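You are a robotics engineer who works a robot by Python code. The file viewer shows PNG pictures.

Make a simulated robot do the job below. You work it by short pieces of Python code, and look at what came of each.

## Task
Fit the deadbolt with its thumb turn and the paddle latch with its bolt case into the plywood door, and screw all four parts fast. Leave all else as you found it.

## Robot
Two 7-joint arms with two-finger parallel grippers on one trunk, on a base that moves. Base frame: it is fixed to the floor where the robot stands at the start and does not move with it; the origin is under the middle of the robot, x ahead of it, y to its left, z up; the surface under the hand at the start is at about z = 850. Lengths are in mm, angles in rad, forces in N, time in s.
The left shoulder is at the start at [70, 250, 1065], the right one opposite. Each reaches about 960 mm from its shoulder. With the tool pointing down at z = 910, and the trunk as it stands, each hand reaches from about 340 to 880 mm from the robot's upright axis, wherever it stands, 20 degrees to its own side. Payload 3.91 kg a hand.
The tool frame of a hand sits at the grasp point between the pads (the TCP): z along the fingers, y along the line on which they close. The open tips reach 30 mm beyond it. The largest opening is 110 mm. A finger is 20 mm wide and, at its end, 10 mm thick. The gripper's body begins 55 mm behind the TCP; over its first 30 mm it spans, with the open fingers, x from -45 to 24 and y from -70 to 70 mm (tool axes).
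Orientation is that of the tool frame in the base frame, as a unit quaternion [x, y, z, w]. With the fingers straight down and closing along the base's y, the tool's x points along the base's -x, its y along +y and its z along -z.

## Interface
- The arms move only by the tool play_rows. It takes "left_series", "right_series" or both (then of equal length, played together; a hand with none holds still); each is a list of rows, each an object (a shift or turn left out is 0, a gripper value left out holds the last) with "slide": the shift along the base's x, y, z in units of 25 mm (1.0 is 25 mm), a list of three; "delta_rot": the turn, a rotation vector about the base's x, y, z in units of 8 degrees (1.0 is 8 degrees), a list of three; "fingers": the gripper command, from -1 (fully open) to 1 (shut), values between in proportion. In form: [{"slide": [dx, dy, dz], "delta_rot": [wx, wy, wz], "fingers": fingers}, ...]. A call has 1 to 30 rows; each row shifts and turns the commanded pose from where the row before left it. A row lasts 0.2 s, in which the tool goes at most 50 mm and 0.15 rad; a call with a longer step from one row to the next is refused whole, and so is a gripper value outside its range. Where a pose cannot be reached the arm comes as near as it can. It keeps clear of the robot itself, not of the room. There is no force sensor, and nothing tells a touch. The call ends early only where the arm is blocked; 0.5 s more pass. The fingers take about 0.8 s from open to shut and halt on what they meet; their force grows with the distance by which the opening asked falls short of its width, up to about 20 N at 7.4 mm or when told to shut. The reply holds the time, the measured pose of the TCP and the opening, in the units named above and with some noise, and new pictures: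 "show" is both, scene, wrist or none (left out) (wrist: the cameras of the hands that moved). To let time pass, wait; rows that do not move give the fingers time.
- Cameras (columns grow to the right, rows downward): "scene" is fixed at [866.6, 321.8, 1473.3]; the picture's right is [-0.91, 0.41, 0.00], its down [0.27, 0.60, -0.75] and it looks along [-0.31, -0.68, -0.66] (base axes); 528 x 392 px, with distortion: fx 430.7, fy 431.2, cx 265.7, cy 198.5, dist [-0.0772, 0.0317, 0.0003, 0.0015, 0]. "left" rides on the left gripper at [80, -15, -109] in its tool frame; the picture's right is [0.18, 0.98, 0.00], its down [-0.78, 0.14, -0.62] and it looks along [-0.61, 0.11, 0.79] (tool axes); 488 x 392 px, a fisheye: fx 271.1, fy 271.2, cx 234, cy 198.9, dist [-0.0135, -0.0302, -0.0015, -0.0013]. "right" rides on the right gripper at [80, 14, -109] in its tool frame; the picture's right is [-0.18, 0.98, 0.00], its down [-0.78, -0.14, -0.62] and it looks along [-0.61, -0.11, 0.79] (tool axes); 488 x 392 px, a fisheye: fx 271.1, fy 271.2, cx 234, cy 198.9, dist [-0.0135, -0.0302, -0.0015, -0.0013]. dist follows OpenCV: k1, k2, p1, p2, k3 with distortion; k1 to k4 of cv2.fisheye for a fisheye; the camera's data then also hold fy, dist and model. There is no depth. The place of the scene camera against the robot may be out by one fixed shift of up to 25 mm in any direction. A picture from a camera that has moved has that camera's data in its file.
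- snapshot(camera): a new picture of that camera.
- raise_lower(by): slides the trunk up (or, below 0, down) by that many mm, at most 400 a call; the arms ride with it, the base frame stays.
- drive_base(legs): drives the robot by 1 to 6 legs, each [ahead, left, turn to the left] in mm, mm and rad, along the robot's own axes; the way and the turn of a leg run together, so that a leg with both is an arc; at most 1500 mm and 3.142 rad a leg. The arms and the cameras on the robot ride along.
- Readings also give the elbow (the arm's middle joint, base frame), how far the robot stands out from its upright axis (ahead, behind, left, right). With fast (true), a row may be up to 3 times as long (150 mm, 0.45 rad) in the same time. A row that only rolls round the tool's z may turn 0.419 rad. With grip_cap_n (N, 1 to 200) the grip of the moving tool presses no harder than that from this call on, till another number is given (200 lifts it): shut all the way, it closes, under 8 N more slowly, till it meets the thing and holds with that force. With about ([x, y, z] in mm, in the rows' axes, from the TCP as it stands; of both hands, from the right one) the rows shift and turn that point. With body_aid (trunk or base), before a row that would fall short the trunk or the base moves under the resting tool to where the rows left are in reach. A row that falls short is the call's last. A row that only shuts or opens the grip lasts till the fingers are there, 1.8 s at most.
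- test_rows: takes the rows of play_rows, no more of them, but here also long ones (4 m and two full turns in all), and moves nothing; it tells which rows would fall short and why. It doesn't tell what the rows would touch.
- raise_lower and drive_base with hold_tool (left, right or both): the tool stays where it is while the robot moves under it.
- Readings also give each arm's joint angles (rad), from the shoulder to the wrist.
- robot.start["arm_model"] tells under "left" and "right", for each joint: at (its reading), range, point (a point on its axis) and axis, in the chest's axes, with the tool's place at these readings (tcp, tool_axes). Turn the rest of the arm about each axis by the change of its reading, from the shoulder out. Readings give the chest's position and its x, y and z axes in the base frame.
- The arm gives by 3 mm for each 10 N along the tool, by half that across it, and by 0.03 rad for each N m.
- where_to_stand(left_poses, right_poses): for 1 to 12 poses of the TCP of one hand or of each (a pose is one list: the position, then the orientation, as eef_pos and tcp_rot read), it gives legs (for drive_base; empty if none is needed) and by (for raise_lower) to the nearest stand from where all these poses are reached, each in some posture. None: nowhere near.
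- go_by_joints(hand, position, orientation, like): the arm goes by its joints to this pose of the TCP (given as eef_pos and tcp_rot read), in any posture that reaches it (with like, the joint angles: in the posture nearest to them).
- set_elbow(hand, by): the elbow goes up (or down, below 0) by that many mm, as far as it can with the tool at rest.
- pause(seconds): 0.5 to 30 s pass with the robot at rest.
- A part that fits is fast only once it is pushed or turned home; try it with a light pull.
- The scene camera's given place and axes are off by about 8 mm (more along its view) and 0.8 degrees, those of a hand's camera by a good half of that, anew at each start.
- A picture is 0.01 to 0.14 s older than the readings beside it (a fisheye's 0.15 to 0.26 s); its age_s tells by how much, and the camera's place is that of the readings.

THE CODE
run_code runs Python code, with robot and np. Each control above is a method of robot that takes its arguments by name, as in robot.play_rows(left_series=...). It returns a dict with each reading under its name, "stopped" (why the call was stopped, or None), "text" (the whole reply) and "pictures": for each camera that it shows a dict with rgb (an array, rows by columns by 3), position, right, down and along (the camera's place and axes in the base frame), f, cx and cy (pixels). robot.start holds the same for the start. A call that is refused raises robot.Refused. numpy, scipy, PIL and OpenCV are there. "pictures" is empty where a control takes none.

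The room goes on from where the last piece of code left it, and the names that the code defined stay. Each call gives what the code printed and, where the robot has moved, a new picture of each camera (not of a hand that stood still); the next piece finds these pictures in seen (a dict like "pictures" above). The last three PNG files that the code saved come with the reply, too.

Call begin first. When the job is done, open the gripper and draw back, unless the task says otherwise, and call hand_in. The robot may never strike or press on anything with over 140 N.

Request:
begin()

```text
The code runs in /workdir/runs/start0.
t: 0.0
left_eef_pos: [495.6, -67.7, 1074.6]
left_tcp_rot: [0.0, 1.0, 0.001, 0.0]
left_width: 109.8
left_joint angles: [1.773, 0.134, -1.279, 1.604, -1.353, 1.874, -1.611]
left_elbow: [458.4, 283.4, 1150.3]
right_eef_pos: [352.6, -457.3, 1057.5]
right_tcp_rot: [0.0, 1.0, 0.0, 0.0]
right_width: 110.0
right_joint angles: [0.41, 2.128, -0.176, 2.176, 2.147, -1.503, 0.421]
right_elbow: [8.9, -593.6, 1264.8]
trunk travel left (down, up): [-500.0, 440.0]
robot x, y, heading: [2.6, 0.6, 0.001]
stands out: [547.0, 290.0, 351.0, 679.0]
chest position: [2.9, -1.8, 1064.3]
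chest axes: [[1.0, 0.0, -0.0029], [0.0, 1.0, 0.0018], [0.0029, -0.0018, 1.0]]
at 0 s; pictures: scene, right, left
```

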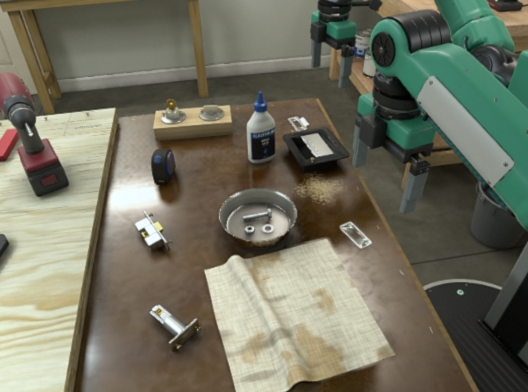

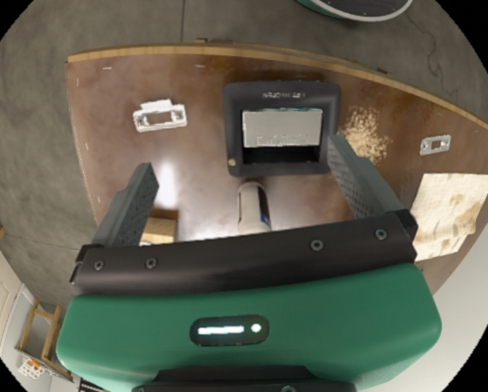

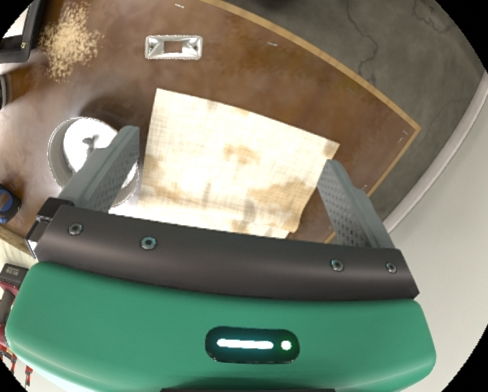

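```python
import cv2, json
from PIL import Image
print({k:v for k,v in robot.start.items() if k not in ('pictures','text')})
for k,p in robot.start['pictures'].items():
    print(k,{a:b for a,b in p.items() if a!='rgb'})
def save(img,name,s=2,box=None):
    if isinstance(img,dict): img=img['rgb']
    if box is not None:
        x0,y0,x1,y1=box; img=img[max(0,y0):y1,max(0,x0):x1]
    im=cv2.resize(np.ascontiguousarray(img),None,fx=s,fy=s,interpolation=cv2.INTER_CUBIC)
    Image.fromarray(im).save(name)
save(robot.start['pictures']['scene'],'a.png',3)
```

```text
{'stopped': None, 't': 0.0, 'left_eef_pos': [495.6, -67.7, 1074.6], 'left_tcp_rot': [0.0, 1.0, 0.001, 0.0], 'left_width': 109.8, 'left_joint angles': [1.773, 0.134, -1.279, 1.604, -1.353, 1.874, -1.611], 'left_elbow': [458.4, 283.4, 1150.3], 'right_eef_pos': [352.6, -457.3, 1057.5], 'right_tcp_rot': [0.0, 1.0, 0.0, 0.0], 'right_width': 110.0, 'right_joint angles': [0.41, 2.128, -0.176, 2.176, 2.147, -1.503, 0.421], 'right_elbow': [8.9, -593.6, 1264.8], 'trunk travel left (down, up)': [-500.0, 440.0], 'robot x, y, heading': [2.6, 0.6, 0.001], 'stands out': [547.0, 290.0, 351.0, 679.0], 'chest position': [2.9, -1.8, 1064.3], 'chest axes': [[1.0, 0.0, -0.0029], [0.0, 1.0, 0.0018], [0.0029, -0.0018, 1.0]], 'arm_model': {'left': {'at': [1.77273, 0.13526, -1.28002, 1.60326, -1.35228, 1.87483, -1.61059], 'range': [[-1.15192, 2.96706], [-0.40143, 2.56563], [-2.56563, 2.56563], [0.03491, 2.51327], [-2.86234, 2.86234], [-2.00713, 2.00713], [-3.00197, 3.00197]], 'point': [[67.0, 176.3, 0.2], [67.0, 251.9, 0.1], [183.4, 268.1, 24.2], [456.4, 287.0, 86.7], [480.2, 176.3, 126.7], [489.4, -63.4, 202.7], [489.6, -63.5, 147.7]], 'axis': [[0.0, -1.0, 0.0018], [-0.2033, 0.0017, 0.9791], [-0.9702, -0.1352, -0.2012], [0.2326, -0.2857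, -0.9296], [-0.0366, 0.9526, -0.3019], [0.9992, 0.0399, 0.0047], [-0.0048, 0.0025, 1.0]], 'slides': [False, False, False, False, False, False, False], 'tcp': [490.3, -63.9, 12.7], 'tool_axes': [[-1.0, 0.0, -0.0048], [0.0, 1.0, -0.0025], [0.0048, -0.0025, -1.0]]}, 'right': {'at': [0.41033, 2.12721, -0.1768, 2.17712, 2.14641, -1.50343, 0.42045], 'range': [[-1.15192, 2.96706], [-0.40143, 2.56563], [-2.56563, 2.56563], [0.03491, 2.51327], [-2.86234, 2.86234], [-2.00713, 2.00713], [-3.00197, 3.00197]], 'point': [[67.0, -172.5, 0.8], [67.0, -248.1, 1.0], [41.5, -349.9, 59.2], [1.3, -589.3, 200.2], [116.7, -556.0, 203.6], [345.9, -453.5, 187.5], [346.1, -453.6, 132.5]], 'axis': [[0.0, -1.0, 0.0018], [-0.9158, -0.0007, -0.4015], [-0.2121, -0.8483, 0.4852], [-0.1746, 0.5214, 0.8352], [0.911, 0.4074, -0.0639], [0.4084, -0.9128, 0.0035], [0.0045, -0.0018, -1.0]], 'slides': [False, False, False, False, False, False, False], 'tcp': [346.7, -453.9, -2.5], 'tool_axes': [[-1.0, -0.0002, -0.0045], [-0.0002, 1.0, -0.0018], [0.0045, -0.0018, -1.0]]}}}
scene {'position': array([ 866.6,  321.8, 1473.3]), 'right': array([-0.9106,  0.4133,  0.    ]), 'down': array([ 0.2733,  0.6021, -0.7502]), 'along': array([-0.31  , -0.6831, -0.6612]), 'f': 430.7, 'cx': 265.7, 'cy': 198.5, 'fy': 431.2, 'dist': array([-0.0772,  0.0317,  0.0003,  0.0015,  0.    ]), 'model': 'radial', 'age_s': 0.02}
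right {'position': array([ 272.9, -441.2, 1166.8]), 'right': array([0.1784, 0.9839, 0.0013]), 'down': array([ 0.777 , -0.1416,  0.6133]), 'along': array([ 0.6037, -0.1084, -0.7898]), 'f': 271.1, 'cx': 234.0, 'cy': 198.9, 'fy': 271.2, 'dist': array([-0.0135, -0.0302, -0.0015, -0.0013]), 'model': 'fisheye', 'age_s': 0.184}
left {'position': array([ 415.3,  -82.4, 1182.3]), 'right': array([-1.785e-01,  9.839e-01,  1.000e-04]), 'down': array([0.7765, 0.1408, 0.6142]), 'along': array([ 0.6043,  0.1097, -0.7892]), 'f': 271.1, 'cx': 234.0, 'cy': 198.9, 'fy': 271.2, 'dist': array([-0.0135, -0.0302, -0.0015, -0.0013]), 'model': 'fisheye', 'age_s': 0.202}
at 0 s; pictures: a.png
```

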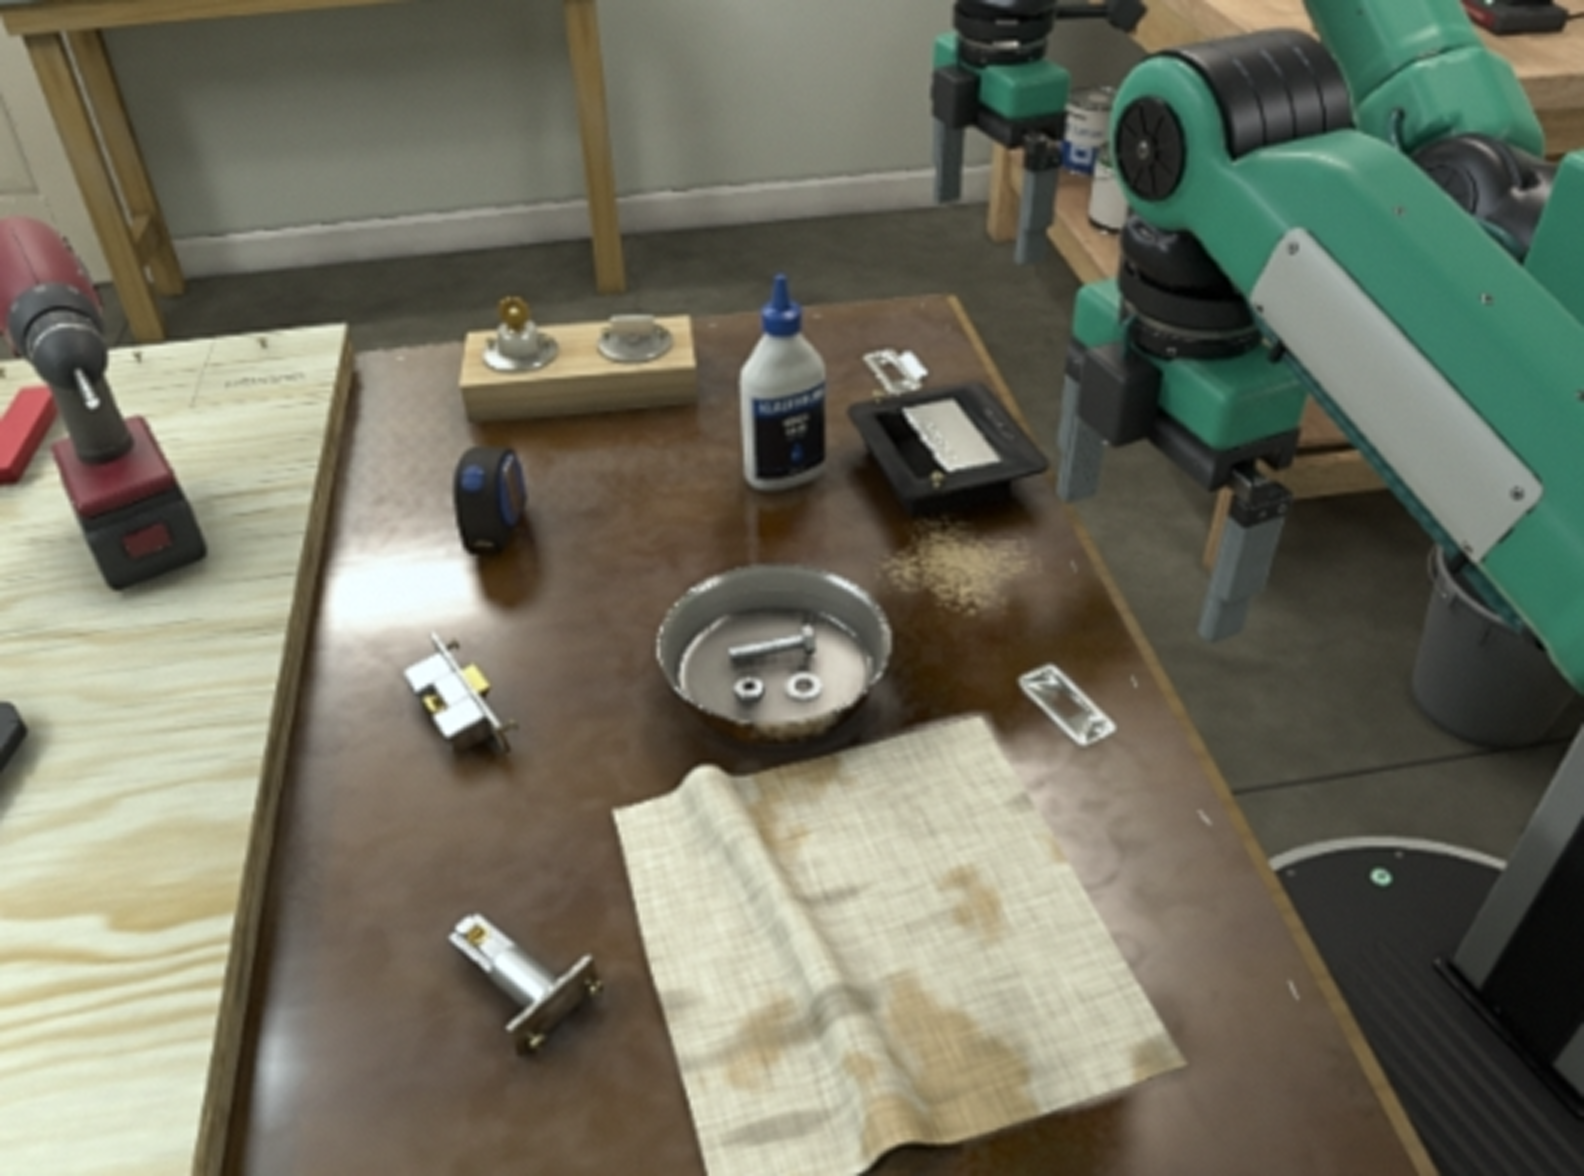

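```python
from scipy.spatial.transform import Rotation as Rot
np.set_printoptions(precision=1,suppress=True,linewidth=160)
def Kof(p): return np.array([[p['f'],0,p['cx']],[0,p.get('fy',p['f']),p['cy']],[0,0,1.]])
def Rof(p): return np.stack([p['right'],p['down'],p['along']],1)
def ray(p,u,v):
    pt=np.array([[[u,v]]],float)
    if p['model']=='fisheye': q=cv2.fisheye.undistortPoints(pt,Kof(p),np.array(p['dist'],float))[0,0]
    else: q=cv2.undistortPoints(pt,Kof(p),np.array(p['dist'],float))[0,0]
    d=Rof(p)@np.array([q[0],q[1],1.]); return d/np.linalg.norm(d)
def onz(p,u,v,z):
    d=ray(p,u,v); o=np.array(p['position']); return o+d*(z-o[2])/d[2]
def onplane(p,u,v,P0,n):
    d=ray(p,u,v); o=np.array(p['position']); return o+d*((np.array(P0)-o)@n)/(d@n)
def proj(p,P):
    P=np.atleast_2d(np.array(P,float)); c=(P-p['position'])@Rof(p)
    if p['model']=='fisheye':
        r=np.hypot(c[:,0],c[:,1]); th=np.arctan2(r,c[:,2]); k=p['dist']
        td=th*(1+k[0]*th**2+k[1]*th**4+k[2]*th**6+k[3]*th**8); s=td/np.maximum(r,1e-9)
        out=np.stack([p['f']*c[:,0]*s+p['cx'],p['fy']*c[:,1]*s+p['cy']],1)
    else:
        out=cv2.projectPoints(c.reshape(-1,1,3),np.zeros(3),np.zeros(3),Kof(p),np.array(p['dist'],float))[0][:,0]
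    return out if len(out)>1 else out[0]
def tri(obs):
    A=np.zeros((3,3));b=np.zeros(3)
    for p,u,v in obs:
        d=ray(p,u,v);M=np.eye(3)-np.outer(d,d);A+=M;b+=M@p['position']
    X=np.linalg.solve(A,b)
    return X,[np.round(proj(p,X)-[u,v],1).tolist() for p,u,v in obs]
S0=robot.start['pictures']['scene']
for n,(u,v) in dict(deadbolt=(175,328),boltcase=(152,232),paddle=(316,150),thumb=(211,112),cyl=(173,116),doorcorner=(116,110),dooredge=(70,390),drill=(45,185),tcorner=(317,99),tedge=(470,380)).items():
    print(n,onz(S0,u,v,860))
print([m for m in dir(robot) if not m.startswith('_')])
```

```text
deadbolt [843.8 -84.2 860. ]
boltcase [ 826.9 -313.7  860. ]
paddle [ 390.9 -425.4  860. ]
thumb [ 567.4 -709.2  860. ]
cyl [ 670.5 -733.3  860. ]
doorcorner [ 810.9 -836.6  860. ]
dooredge [1014.   -45.6  860. ]
drill [1018.7 -562.6  860. ]
tcorner [ 259.5 -651.6  860. ]
tedge [471.5 183.4 860. ]
['Refused', 'start']
at 0 s; pictures: none, as the robot has not moved
```

```python
ST=dict(robot.start)
def upd(r):
    global ST
    for k,v in r.items():
        if k not in('pictures',): ST[k]=v
    return r
def pos(h): return np.array(ST[h+'_eef_pos'],float)
def rot(h): return Rot.from_quat(ST[h+'_tcp_rot'])
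def mkrows(dp,dr,step=35,rstep=0.12,n=None,fingers=None):
    dp=np.array(dp,float);dr=np.array(dr,float)
    if n is None: n=int(max(1,np.ceil(np.linalg.norm(dp)/step),np.ceil(np.linalg.norm(dr)/rstep)))
    rows=[]
    for i in range(n):
        r={'slide':(dp/n/25).tolist(),'delta_rot':(dr/n/np.radians(8)).tolist()}
        if fingers is not None: r['fingers']=fingers
        rows.append(r)
    return rows
def play(h,rows,**kw):
    r=None
    for i in range(0,len(rows),30):
        r=upd(robot.play_rows(**{h+'_series':rows[i:i+30]},**kw))
        if r['stopped']: print('STOPPED',r['stopped']); break
    return r
def goto(h,P=None,R=None,step=35,rstep=0.12,quiet=False,**kw):
    dp=np.zeros(3) if P is None else np.array(P,float)-pos(h)
    dr=np.zeros(3) if R is None else (R*rot(h).inv()).as_rotvec()
    r=play(h,mkrows(dp,dr,step,rstep),**kw)
    if not quiet: print(h,'at',pos(h),'err',None if P is None else pos(h)-P,'roterr',None if R is None else round(np.degrees((R*rot(h).inv()).magnitude()),2),'w',ST[h+'_width'])
    return r
DOWN=Rot.from_quat([0,1,0,0])
def Rz(a): return Rot.from_euler('z',a,degrees=True)
def Ry(a): return Rot.from_euler('y',a,degrees=True)
def Rx(a): return Rot.from_euler('x',a,degrees=True)
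def snap(c):
    r=robot.snapshot(camera=c); upd(r); return r['pictures'][c]
r=goto('left',[620,-50,1350],Ry(-15)*DOWN)
print(r['text'])
L1=snap('left'); save(L1['rgb'][::-1,::-1],'a.png',3)
```

```text
left at [ 618.   -51.8 1350.9] err [-2.  -1.8  0.9] roterr 0.31 w 109.8
t: 3.1
left_eef_pos: [618.0, -51.8, 1350.9]
left_tcp_rot: [0.002, 0.992, -0.001, 0.129]
left_width: 109.8
left_joint angles: [2.33, -0.11, -1.569, 0.625, -1.218, 1.932, -2.342]
left_elbow: [355.0, 184.6, 1338.8]
right_eef_pos: [352.5, -457.0, 1057.6]
right_tcp_rot: [0.0, 1.0, 0.001, 0.0]
right_width: 110.0
right_joint angles: [0.408, 2.128, -0.175, 2.178, 2.147, -1.503, 0.422]
right_elbow: [8.9, -593.6, 1264.8]
left joints allow a turn about the tool's z of: [0.524, -5.411]
trunk travel left (down, up): [-500.0, 440.0]
robot x, y, heading: [2.6, 0.6, 0.001]
stands out: [646.0, 290.0, 314.0, 679.0]
chest position: [2.8, -2.0, 1064.4]
chest axes: [[1.0, 0.0, -0.0027], [0.0, 1.0, 0.0019], [0.0027, -0.0019, 1.0]]
at 3 s; pictures: scene, left, a.png
```

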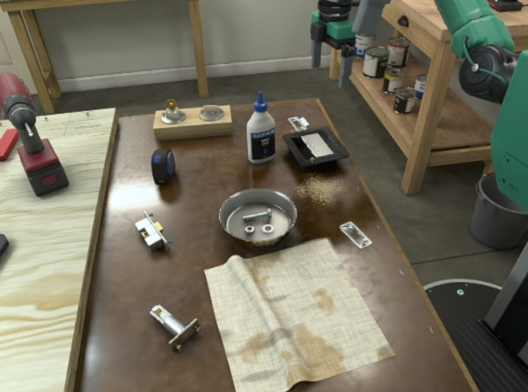

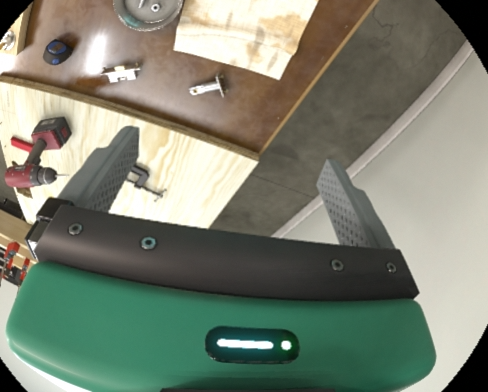

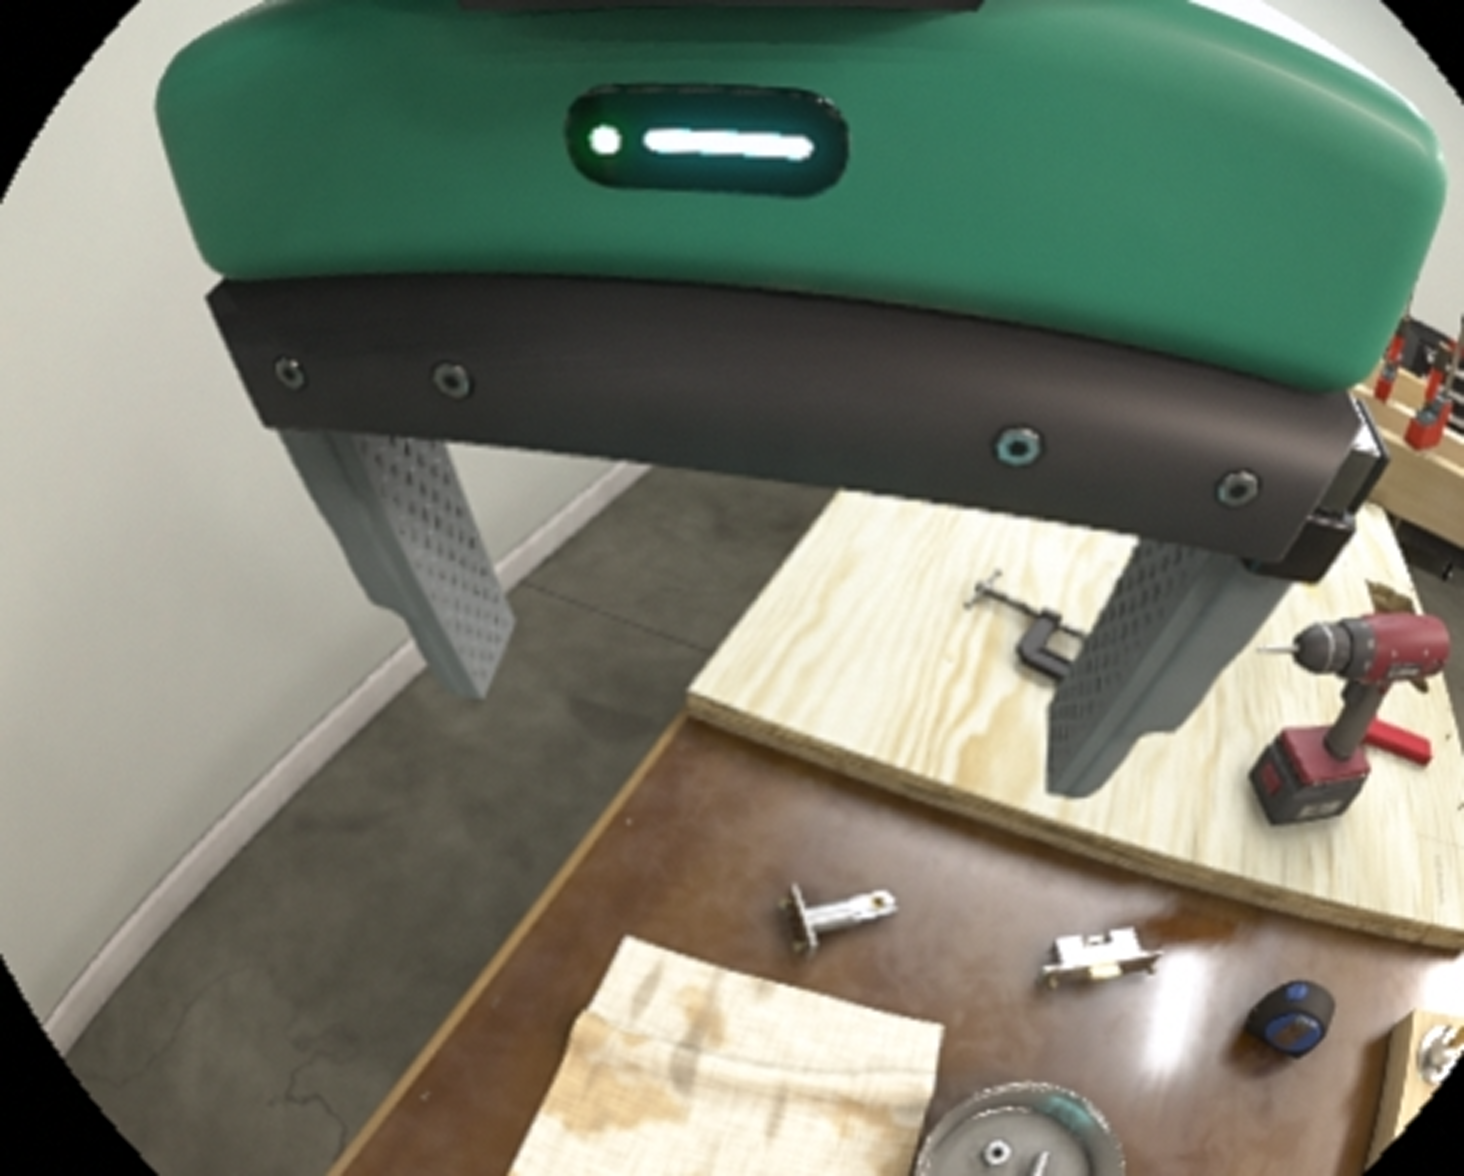

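```python
r=goto('right',[560,-600,1400],Ry(-25)*DOWN)
print(r['text'])
R1=snap('right'); save(R1['rgb'][::-1,::-1],'a.png',3)
```

```text
right at [ 560.  -598.1 1400.8] err [0.  1.9 0.8] roterr 0.12 w 110.0
t: 7.0
left_eef_pos: [618.0, -51.8, 1351.0]
left_tcp_rot: [0.002, 0.992, -0.001, 0.129]
left_width: 109.8
left_joint angles: [2.334, -0.112, -1.569, 0.623, -1.218, 1.934, -2.342]
left_elbow: [354.1, 184.2, 1334.5]
right_eef_pos: [560.0, -598.1, 1400.8]
right_tcp_rot: [0.0, 0.976, -0.001, 0.216]
right_width: 110.0
right_joint angles: [-0.333, 2.477, 0.473, 0.688, 2.332, -1.742, -0.258]
right_elbow: [192.8, -491.6, 1360.0]
right joints allow a turn about the tool's z of: [3.316, -2.793]
trunk travel left (down, up): [-500.0, 440.0]
robot x, y, heading: [2.6, 0.6, 0.001]
stands out: [646.0, 290.0, 314.0, 669.0]
chest position: [3.4, -2.0, 1063.5]
chest axes: [[1.0, 0.0, -0.0034], [0.0, 1.0, 0.0019], [0.0034, -0.0019, 1.0]]
at 7 s; pictures: scene, right, a.png
```

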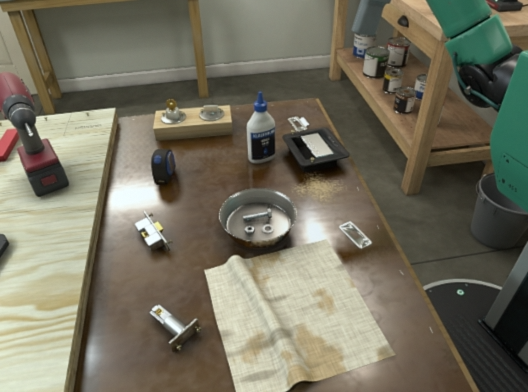

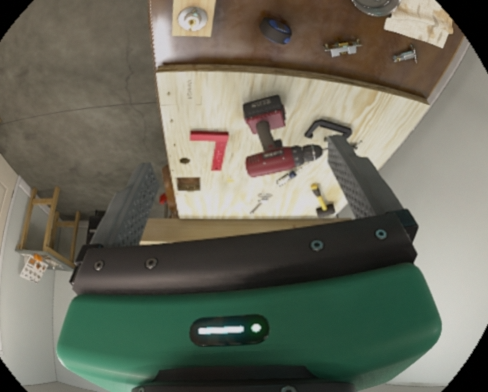

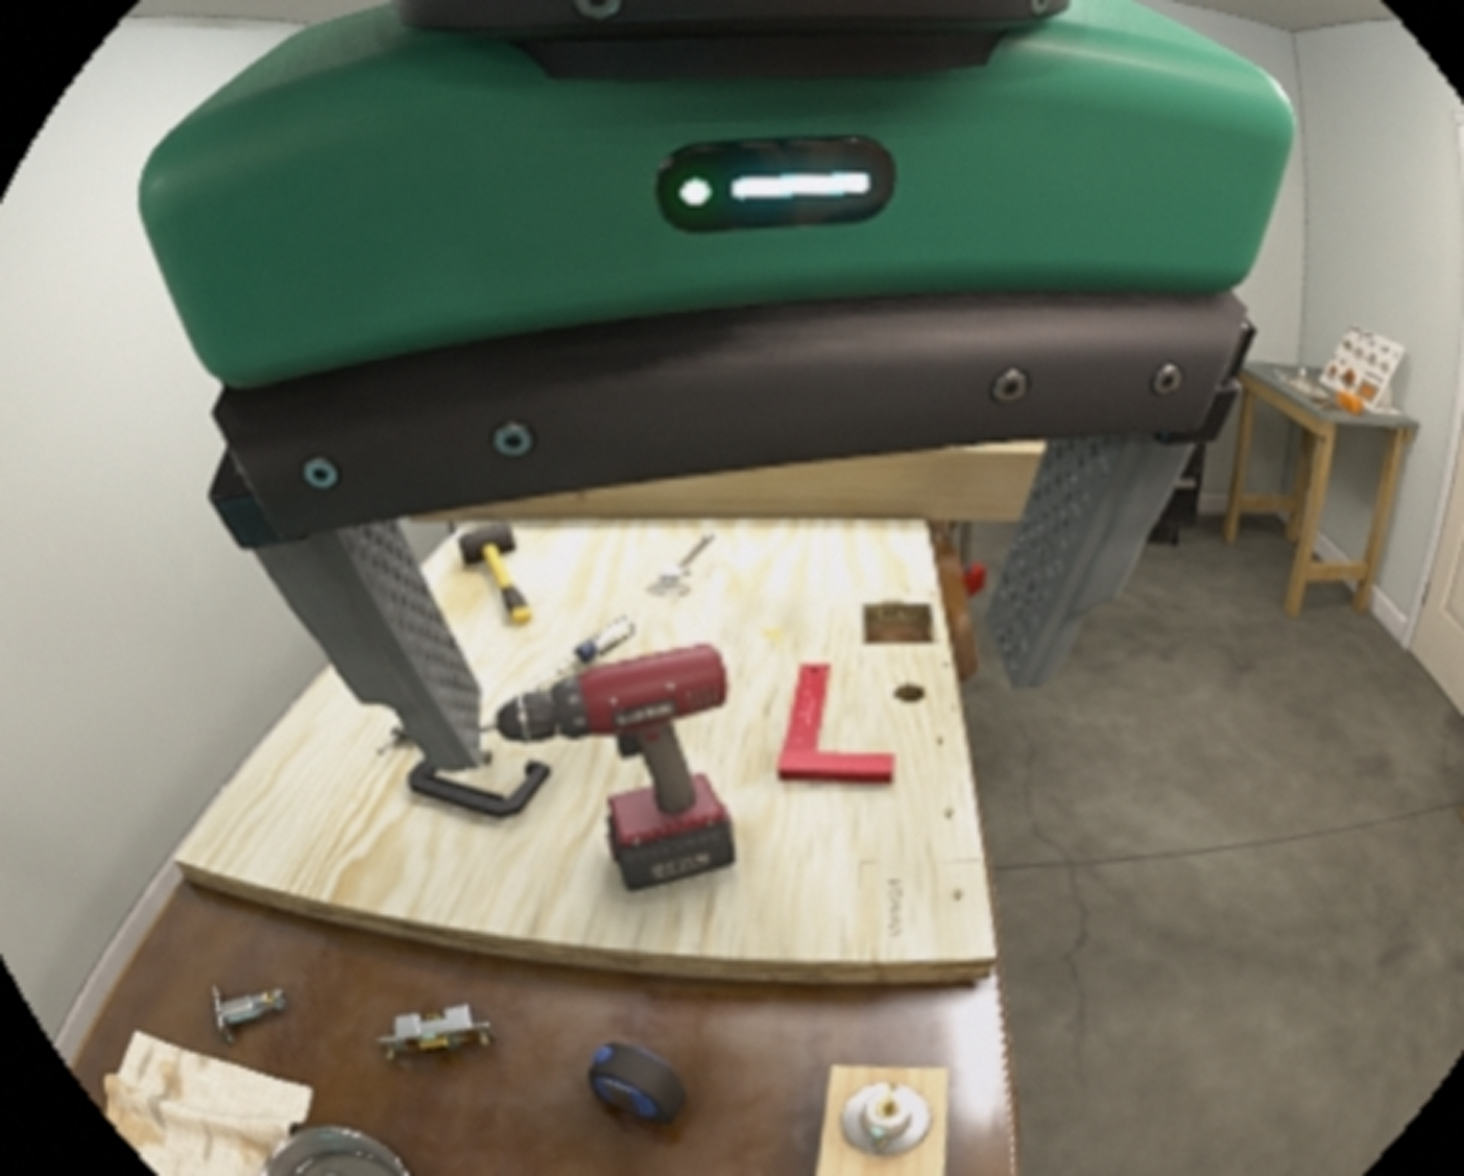

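```python
def fl(x,y,s=3): return (487.5-(x+.5)/s+0.0,391.5-(y+.5)/s)
for n,(x,y) in dict(corner=(996,960),cornerL=(177,860),bore=(909,693),c1=(864,643),c2=(932,643),c3=(930,604),c4=(864,604),edgefar=(927,520),drill=(675,840)).items():
    print(n,onz(R1,*fl(x,y),890))
print(tri([(S0,116,108),(R1,*fl(996,960))]))
print(tri([(L1,*fl(690,690)),(R1,*fl(177,860))]))
r=goto('right',[450,-650,1400],Rz(-60)*Ry(-20)*DOWN)
R2=snap('right'); save(R2['rgb'][::-1,::-1],'a.png',2)
r=goto('right',[350,-700,1400],Rz(-120)*Ry(-15)*DOWN)
R3=snap('right'); save(R3['rgb'][::-1,::-1],'b.png',2)
```

```text
corner [ 799.3 -800.6  890. ]
cornerL [1040.8   63.9  890. ]
bore [1194.5 -846.3  890. ]
c1 [1319.  -824.5  890. ]
c2 [1292.3 -910.7  890. ]
c3 [1391.1 -943.3  890. ]
c4 [1419.5 -852.7  890. ]
edgefar [ 1672.3 -1040.2   890. ]
drill [1017.4 -549.9  890. ]
(array([ 808.8, -806. ,  879.9]), [[0.9, 0.5], [-0.1, 1.1]])
(array([1039.5,   65.1,  887.1]), [[-0.2, 1.0], [-0.1, -0.8]])
right at [ 450.5 -651.4 1401.2] err [ 0.5 -1.4  1.2] roterr 0.12 w 110.0
right at [ 352.2 -698.2 1398.8] err [ 2.2  1.8 -1.2] roterr 2.73 w 110.0
at 12 s; pictures: scene, right, a.png, b.png
```

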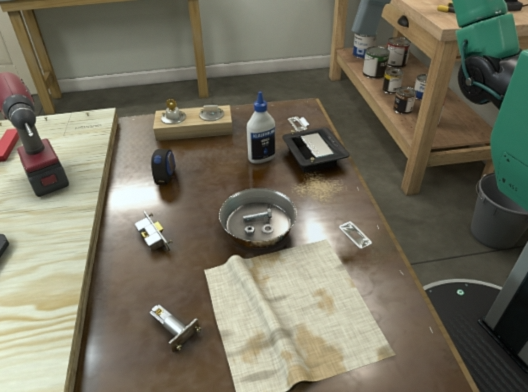

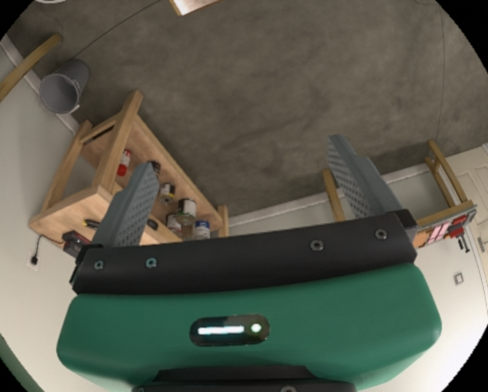

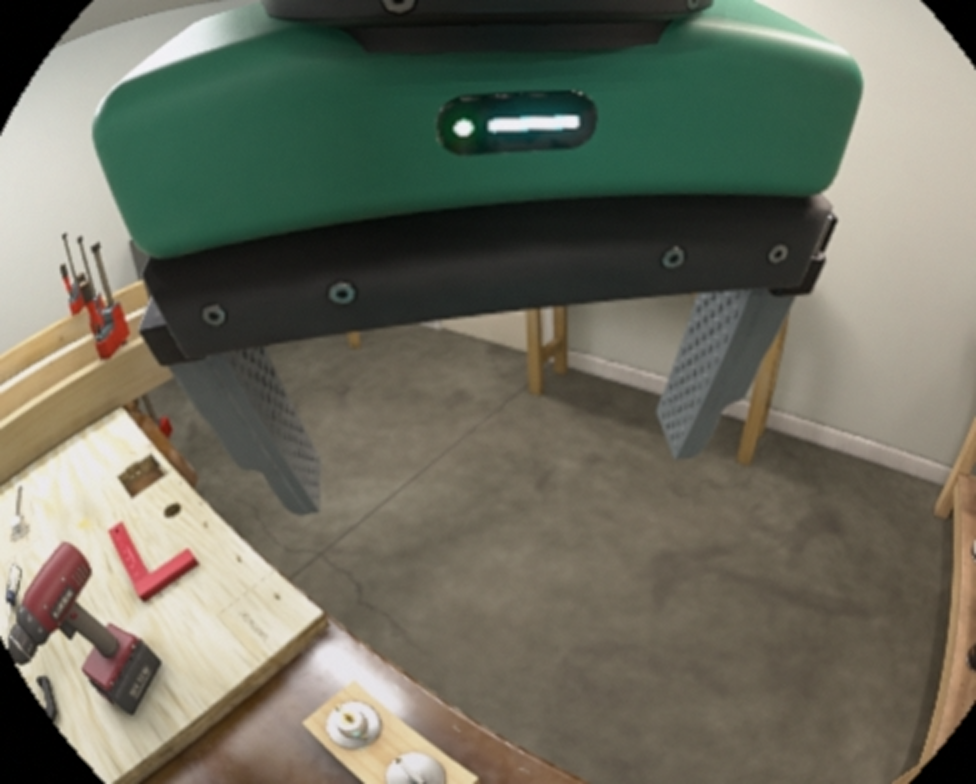

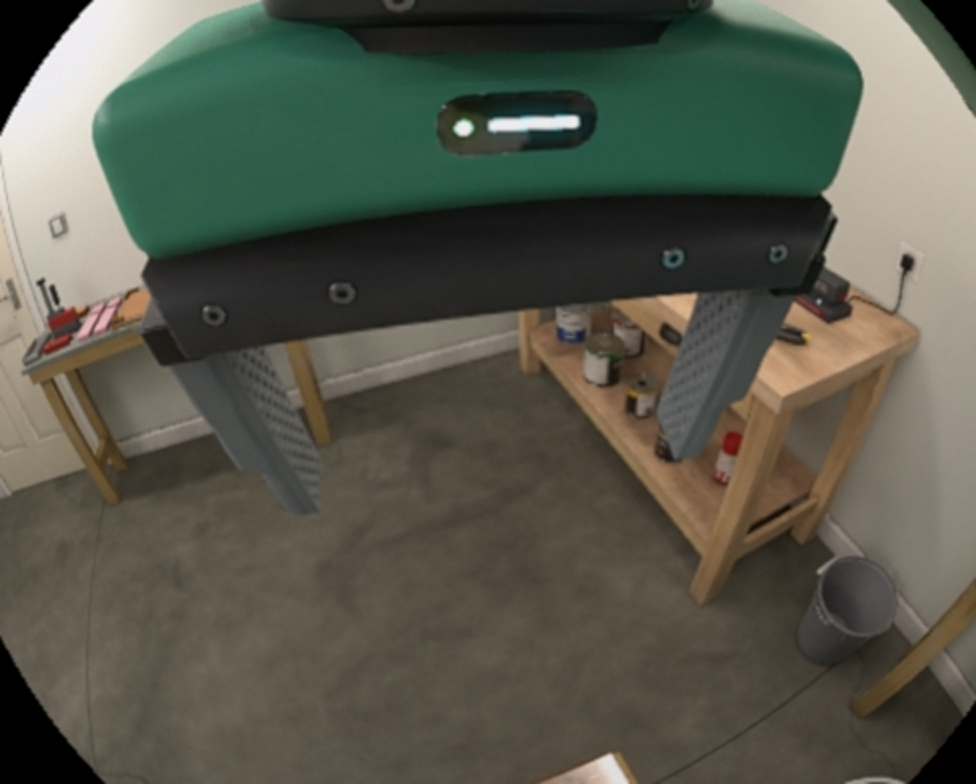

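```python
for n,(x,y) in dict(wb1=(703,598),wb2=(530,372),st1=(322,443),st2=(113,500),bucket=(825,655),leg=(860,712),wall1=(400,383)).items():
    print(n,onz(R3,*fl(x,y,2),0))
print(onz(R3,*fl(618,756,2),850), onz(S0,317,99,850))
TH=-15.0
def RT(yaw=0,pitch=0): return Rz(TH+yaw)*Ry(-pitch)*DOWN
r=goto('right',[450,-600,1300],RT(0,0))
r=goto('right',[560,-700,1030],RT(0,-15))
R4=snap('right'); save(R4['rgb'][::-1,::-1],'a.png',3)
```

```text
wb1 [-501.9 -930.2    0. ]
wb2 [ -852.3 -2225.1     0. ]
st1 [  129.7 -2416.2     0. ]
st2 [ 1172.4 -2723.8     0. ]
bucket [-612.  -480.2    0. ]
leg [-523.8 -248.4    0. ]
wall1 [ -341.6 -2564.4     0. ]
[ 257.8 -665.5  850. ] [ 249.6 -667.5  850. ]
right at [ 450.6 -600.9 1298.2] err [ 0.6 -0.9 -1.8] roterr 0.26 w 110.0
right at [ 559.9 -700.3 1030.9] err [-0.1 -0.3  0.9] roterr 0.3 w 110.0
at 18 s; pictures: scene, right, a.png
```

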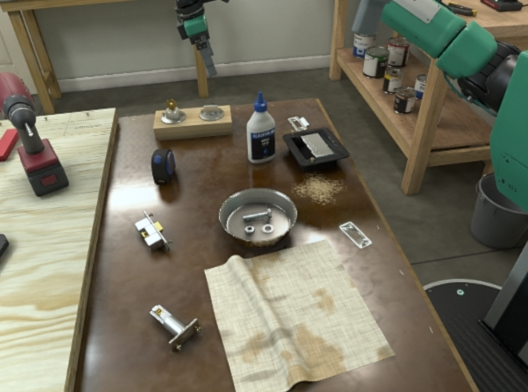

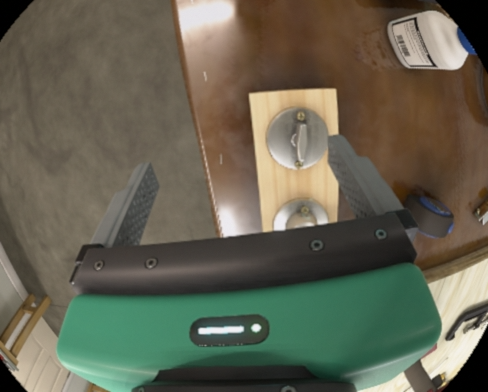

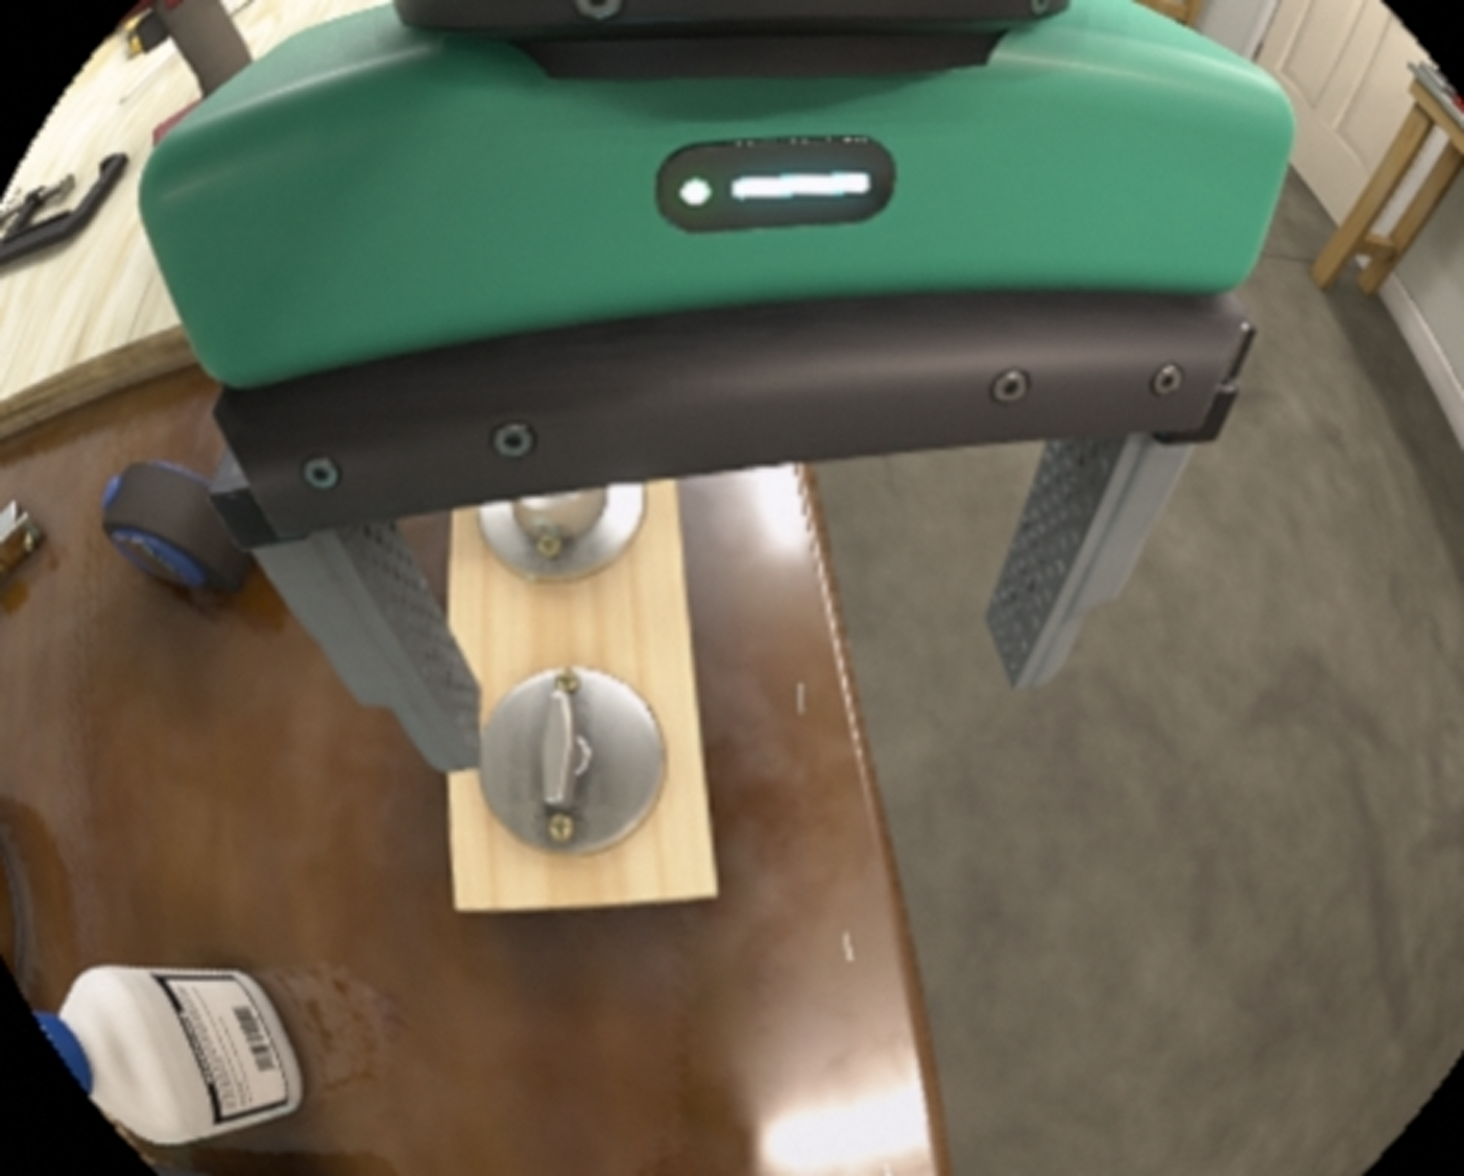

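```python
LOG=[]
def snap(c):
    r=robot.snapshot(camera=c); upd(r); p=dict(r['pictures'][c]); p['cam']=c
    if c!='scene':
        p['tp']=pos(c); p['tq']=np.array(ST[c+'_tcp_rot'],float); p['w']=ST[c+'_width']
    p['base']=list(ST['robot x, y, heading']); p['id']=len(LOG)
    LOG.append(p); return p
def show(p,name='a.png',s=3,box=None):
    # flipped view; box in flipped raw px
    img=p['rgb'][::-1,::-1] if p['cam']!='scene' else p['rgb']
    save(img,name,s,box)
r=goto('right',[560,-700,1120],RT(0,-15))
r=goto('right',[380,-430,1120],RT(0,-10))
r=goto('right',[380,-440,1000],RT(0,-10))
R5=snap('right'); show(R5,'a.png',3)
print(ST['text'])
```

```text
right at [ 561.9 -700.6 1120.7] err [ 1.9 -0.6  0.7] roterr 0.22 w 110.0
right at [ 378.2 -430.1 1117.6] err [-1.8 -0.1 -2.4] roterr 0.38 w 110.0
right at [ 380.1 -438.  1000.2] err [0.1 2.  0.2] roterr 0.23 w 110.0
taken
at 23 s; pictures: scene, right, a.png
```

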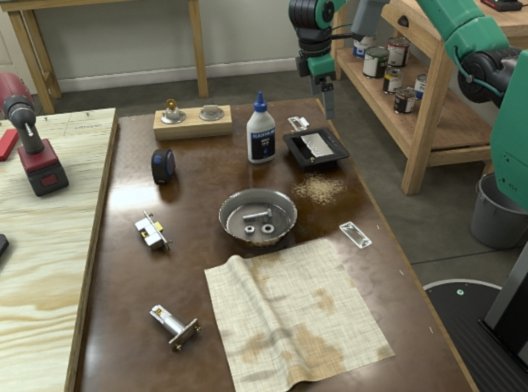

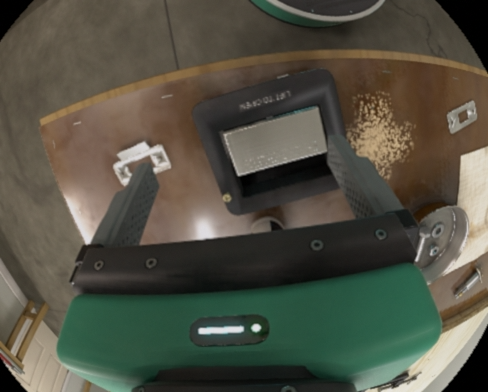

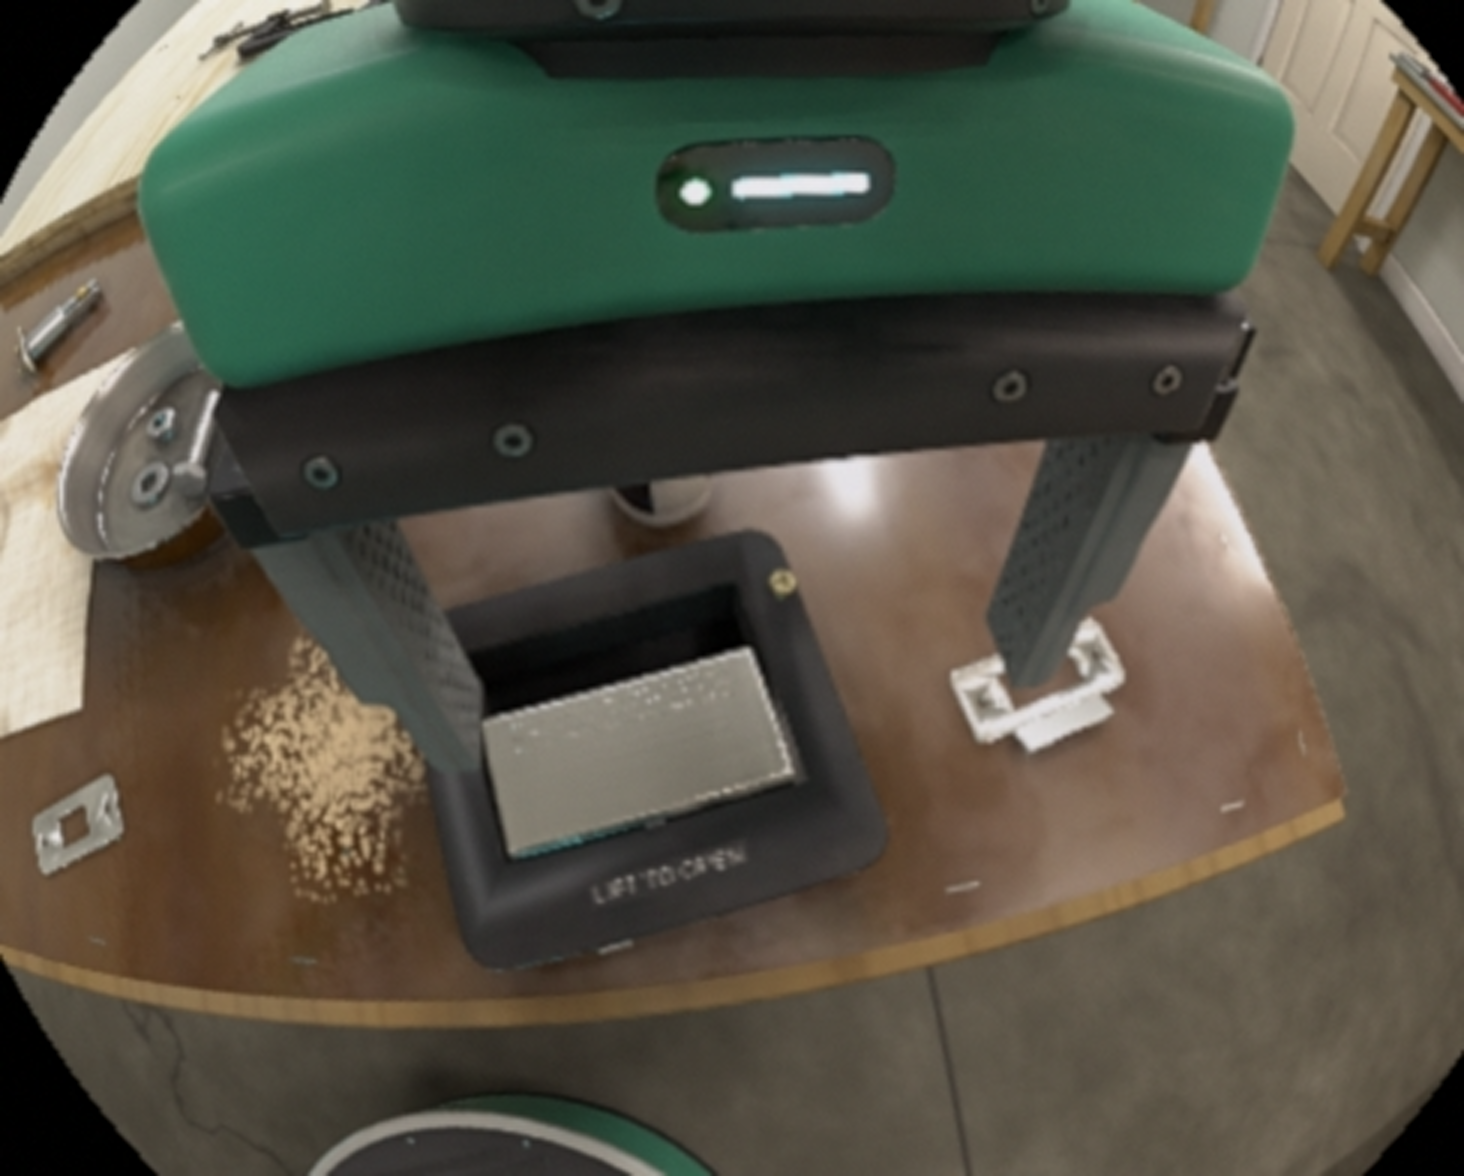

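```python
r=goto('right',[380,-440,1150],RT(0,-10))
r=goto('right',[380,-600,1200],RT(0,0))
r=goto('left',[760,-70,1100],RT(0,0))
r=goto('left',[800,-80,970],RT(0,0))
L2=snap('left'); show(L2,'a.png',3)
print(r['text'])
```

```text
right at [ 380.9 -438.3 1151.4] err [0.9 1.7 1.4] roterr 0.23 w 110.0
right at [ 379.2 -603.1 1197.8] err [-0.8 -3.1 -2.2] roterr 0.45 w 110.0
left at [ 732.2  -65.8 1153.7] err [-27.8   4.2  53.7] roterr 4.68 w 109.8
left at [ 742.3  -67.3 1122.3] err [-57.7  12.7 152.3] roterr 3.87 w 109.8
t: 29.4
left_eef_pos: [742.3, -67.3, 1122.3]
left_tcp_rot: [0.106, 0.994, 0.001, 0.023]
left_width: 109.8
left_joint angles: [1.944, -0.34, -1.686, 0.164, -1.293, 1.831, -2.829]
left_elbow: [416.4, 98.7, 1200.1]
left hand out of reach, approached as far as the arm can: row 2 (row 2: the arm is stretched; short by 33.0 mm and 0.017 rad)
right_eef_pos: [379.7, -603.1, 1198.1]
right_tcp_rot: [0.129, 0.992, 0.001, 0.002]
right_width: 110.0
right_joint angles: [0.311, 2.206, -0.084, 1.597, 2.197, -1.791, 0.229]
right_elbow: [18.1, -572.1, 1297.2]
left joints allow a turn about the tool's z of: [0.175, -0.349]
trunk travel left (down, up): [-500.0, 440.0]
robot x, y, heading: [2.6, 0.6, 0.001]
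stands out: [789.0, 290.0, 323.0, 674.0]
chest position: [4.4, -2.2, 1066.1]
chest axes: [[1.0, 0.0, -0.0034], [0.0, 1.0, 0.0026], [0.0034, -0.0026, 1.0]]
at 29 s; pictures: scene, right, left, a.png
```

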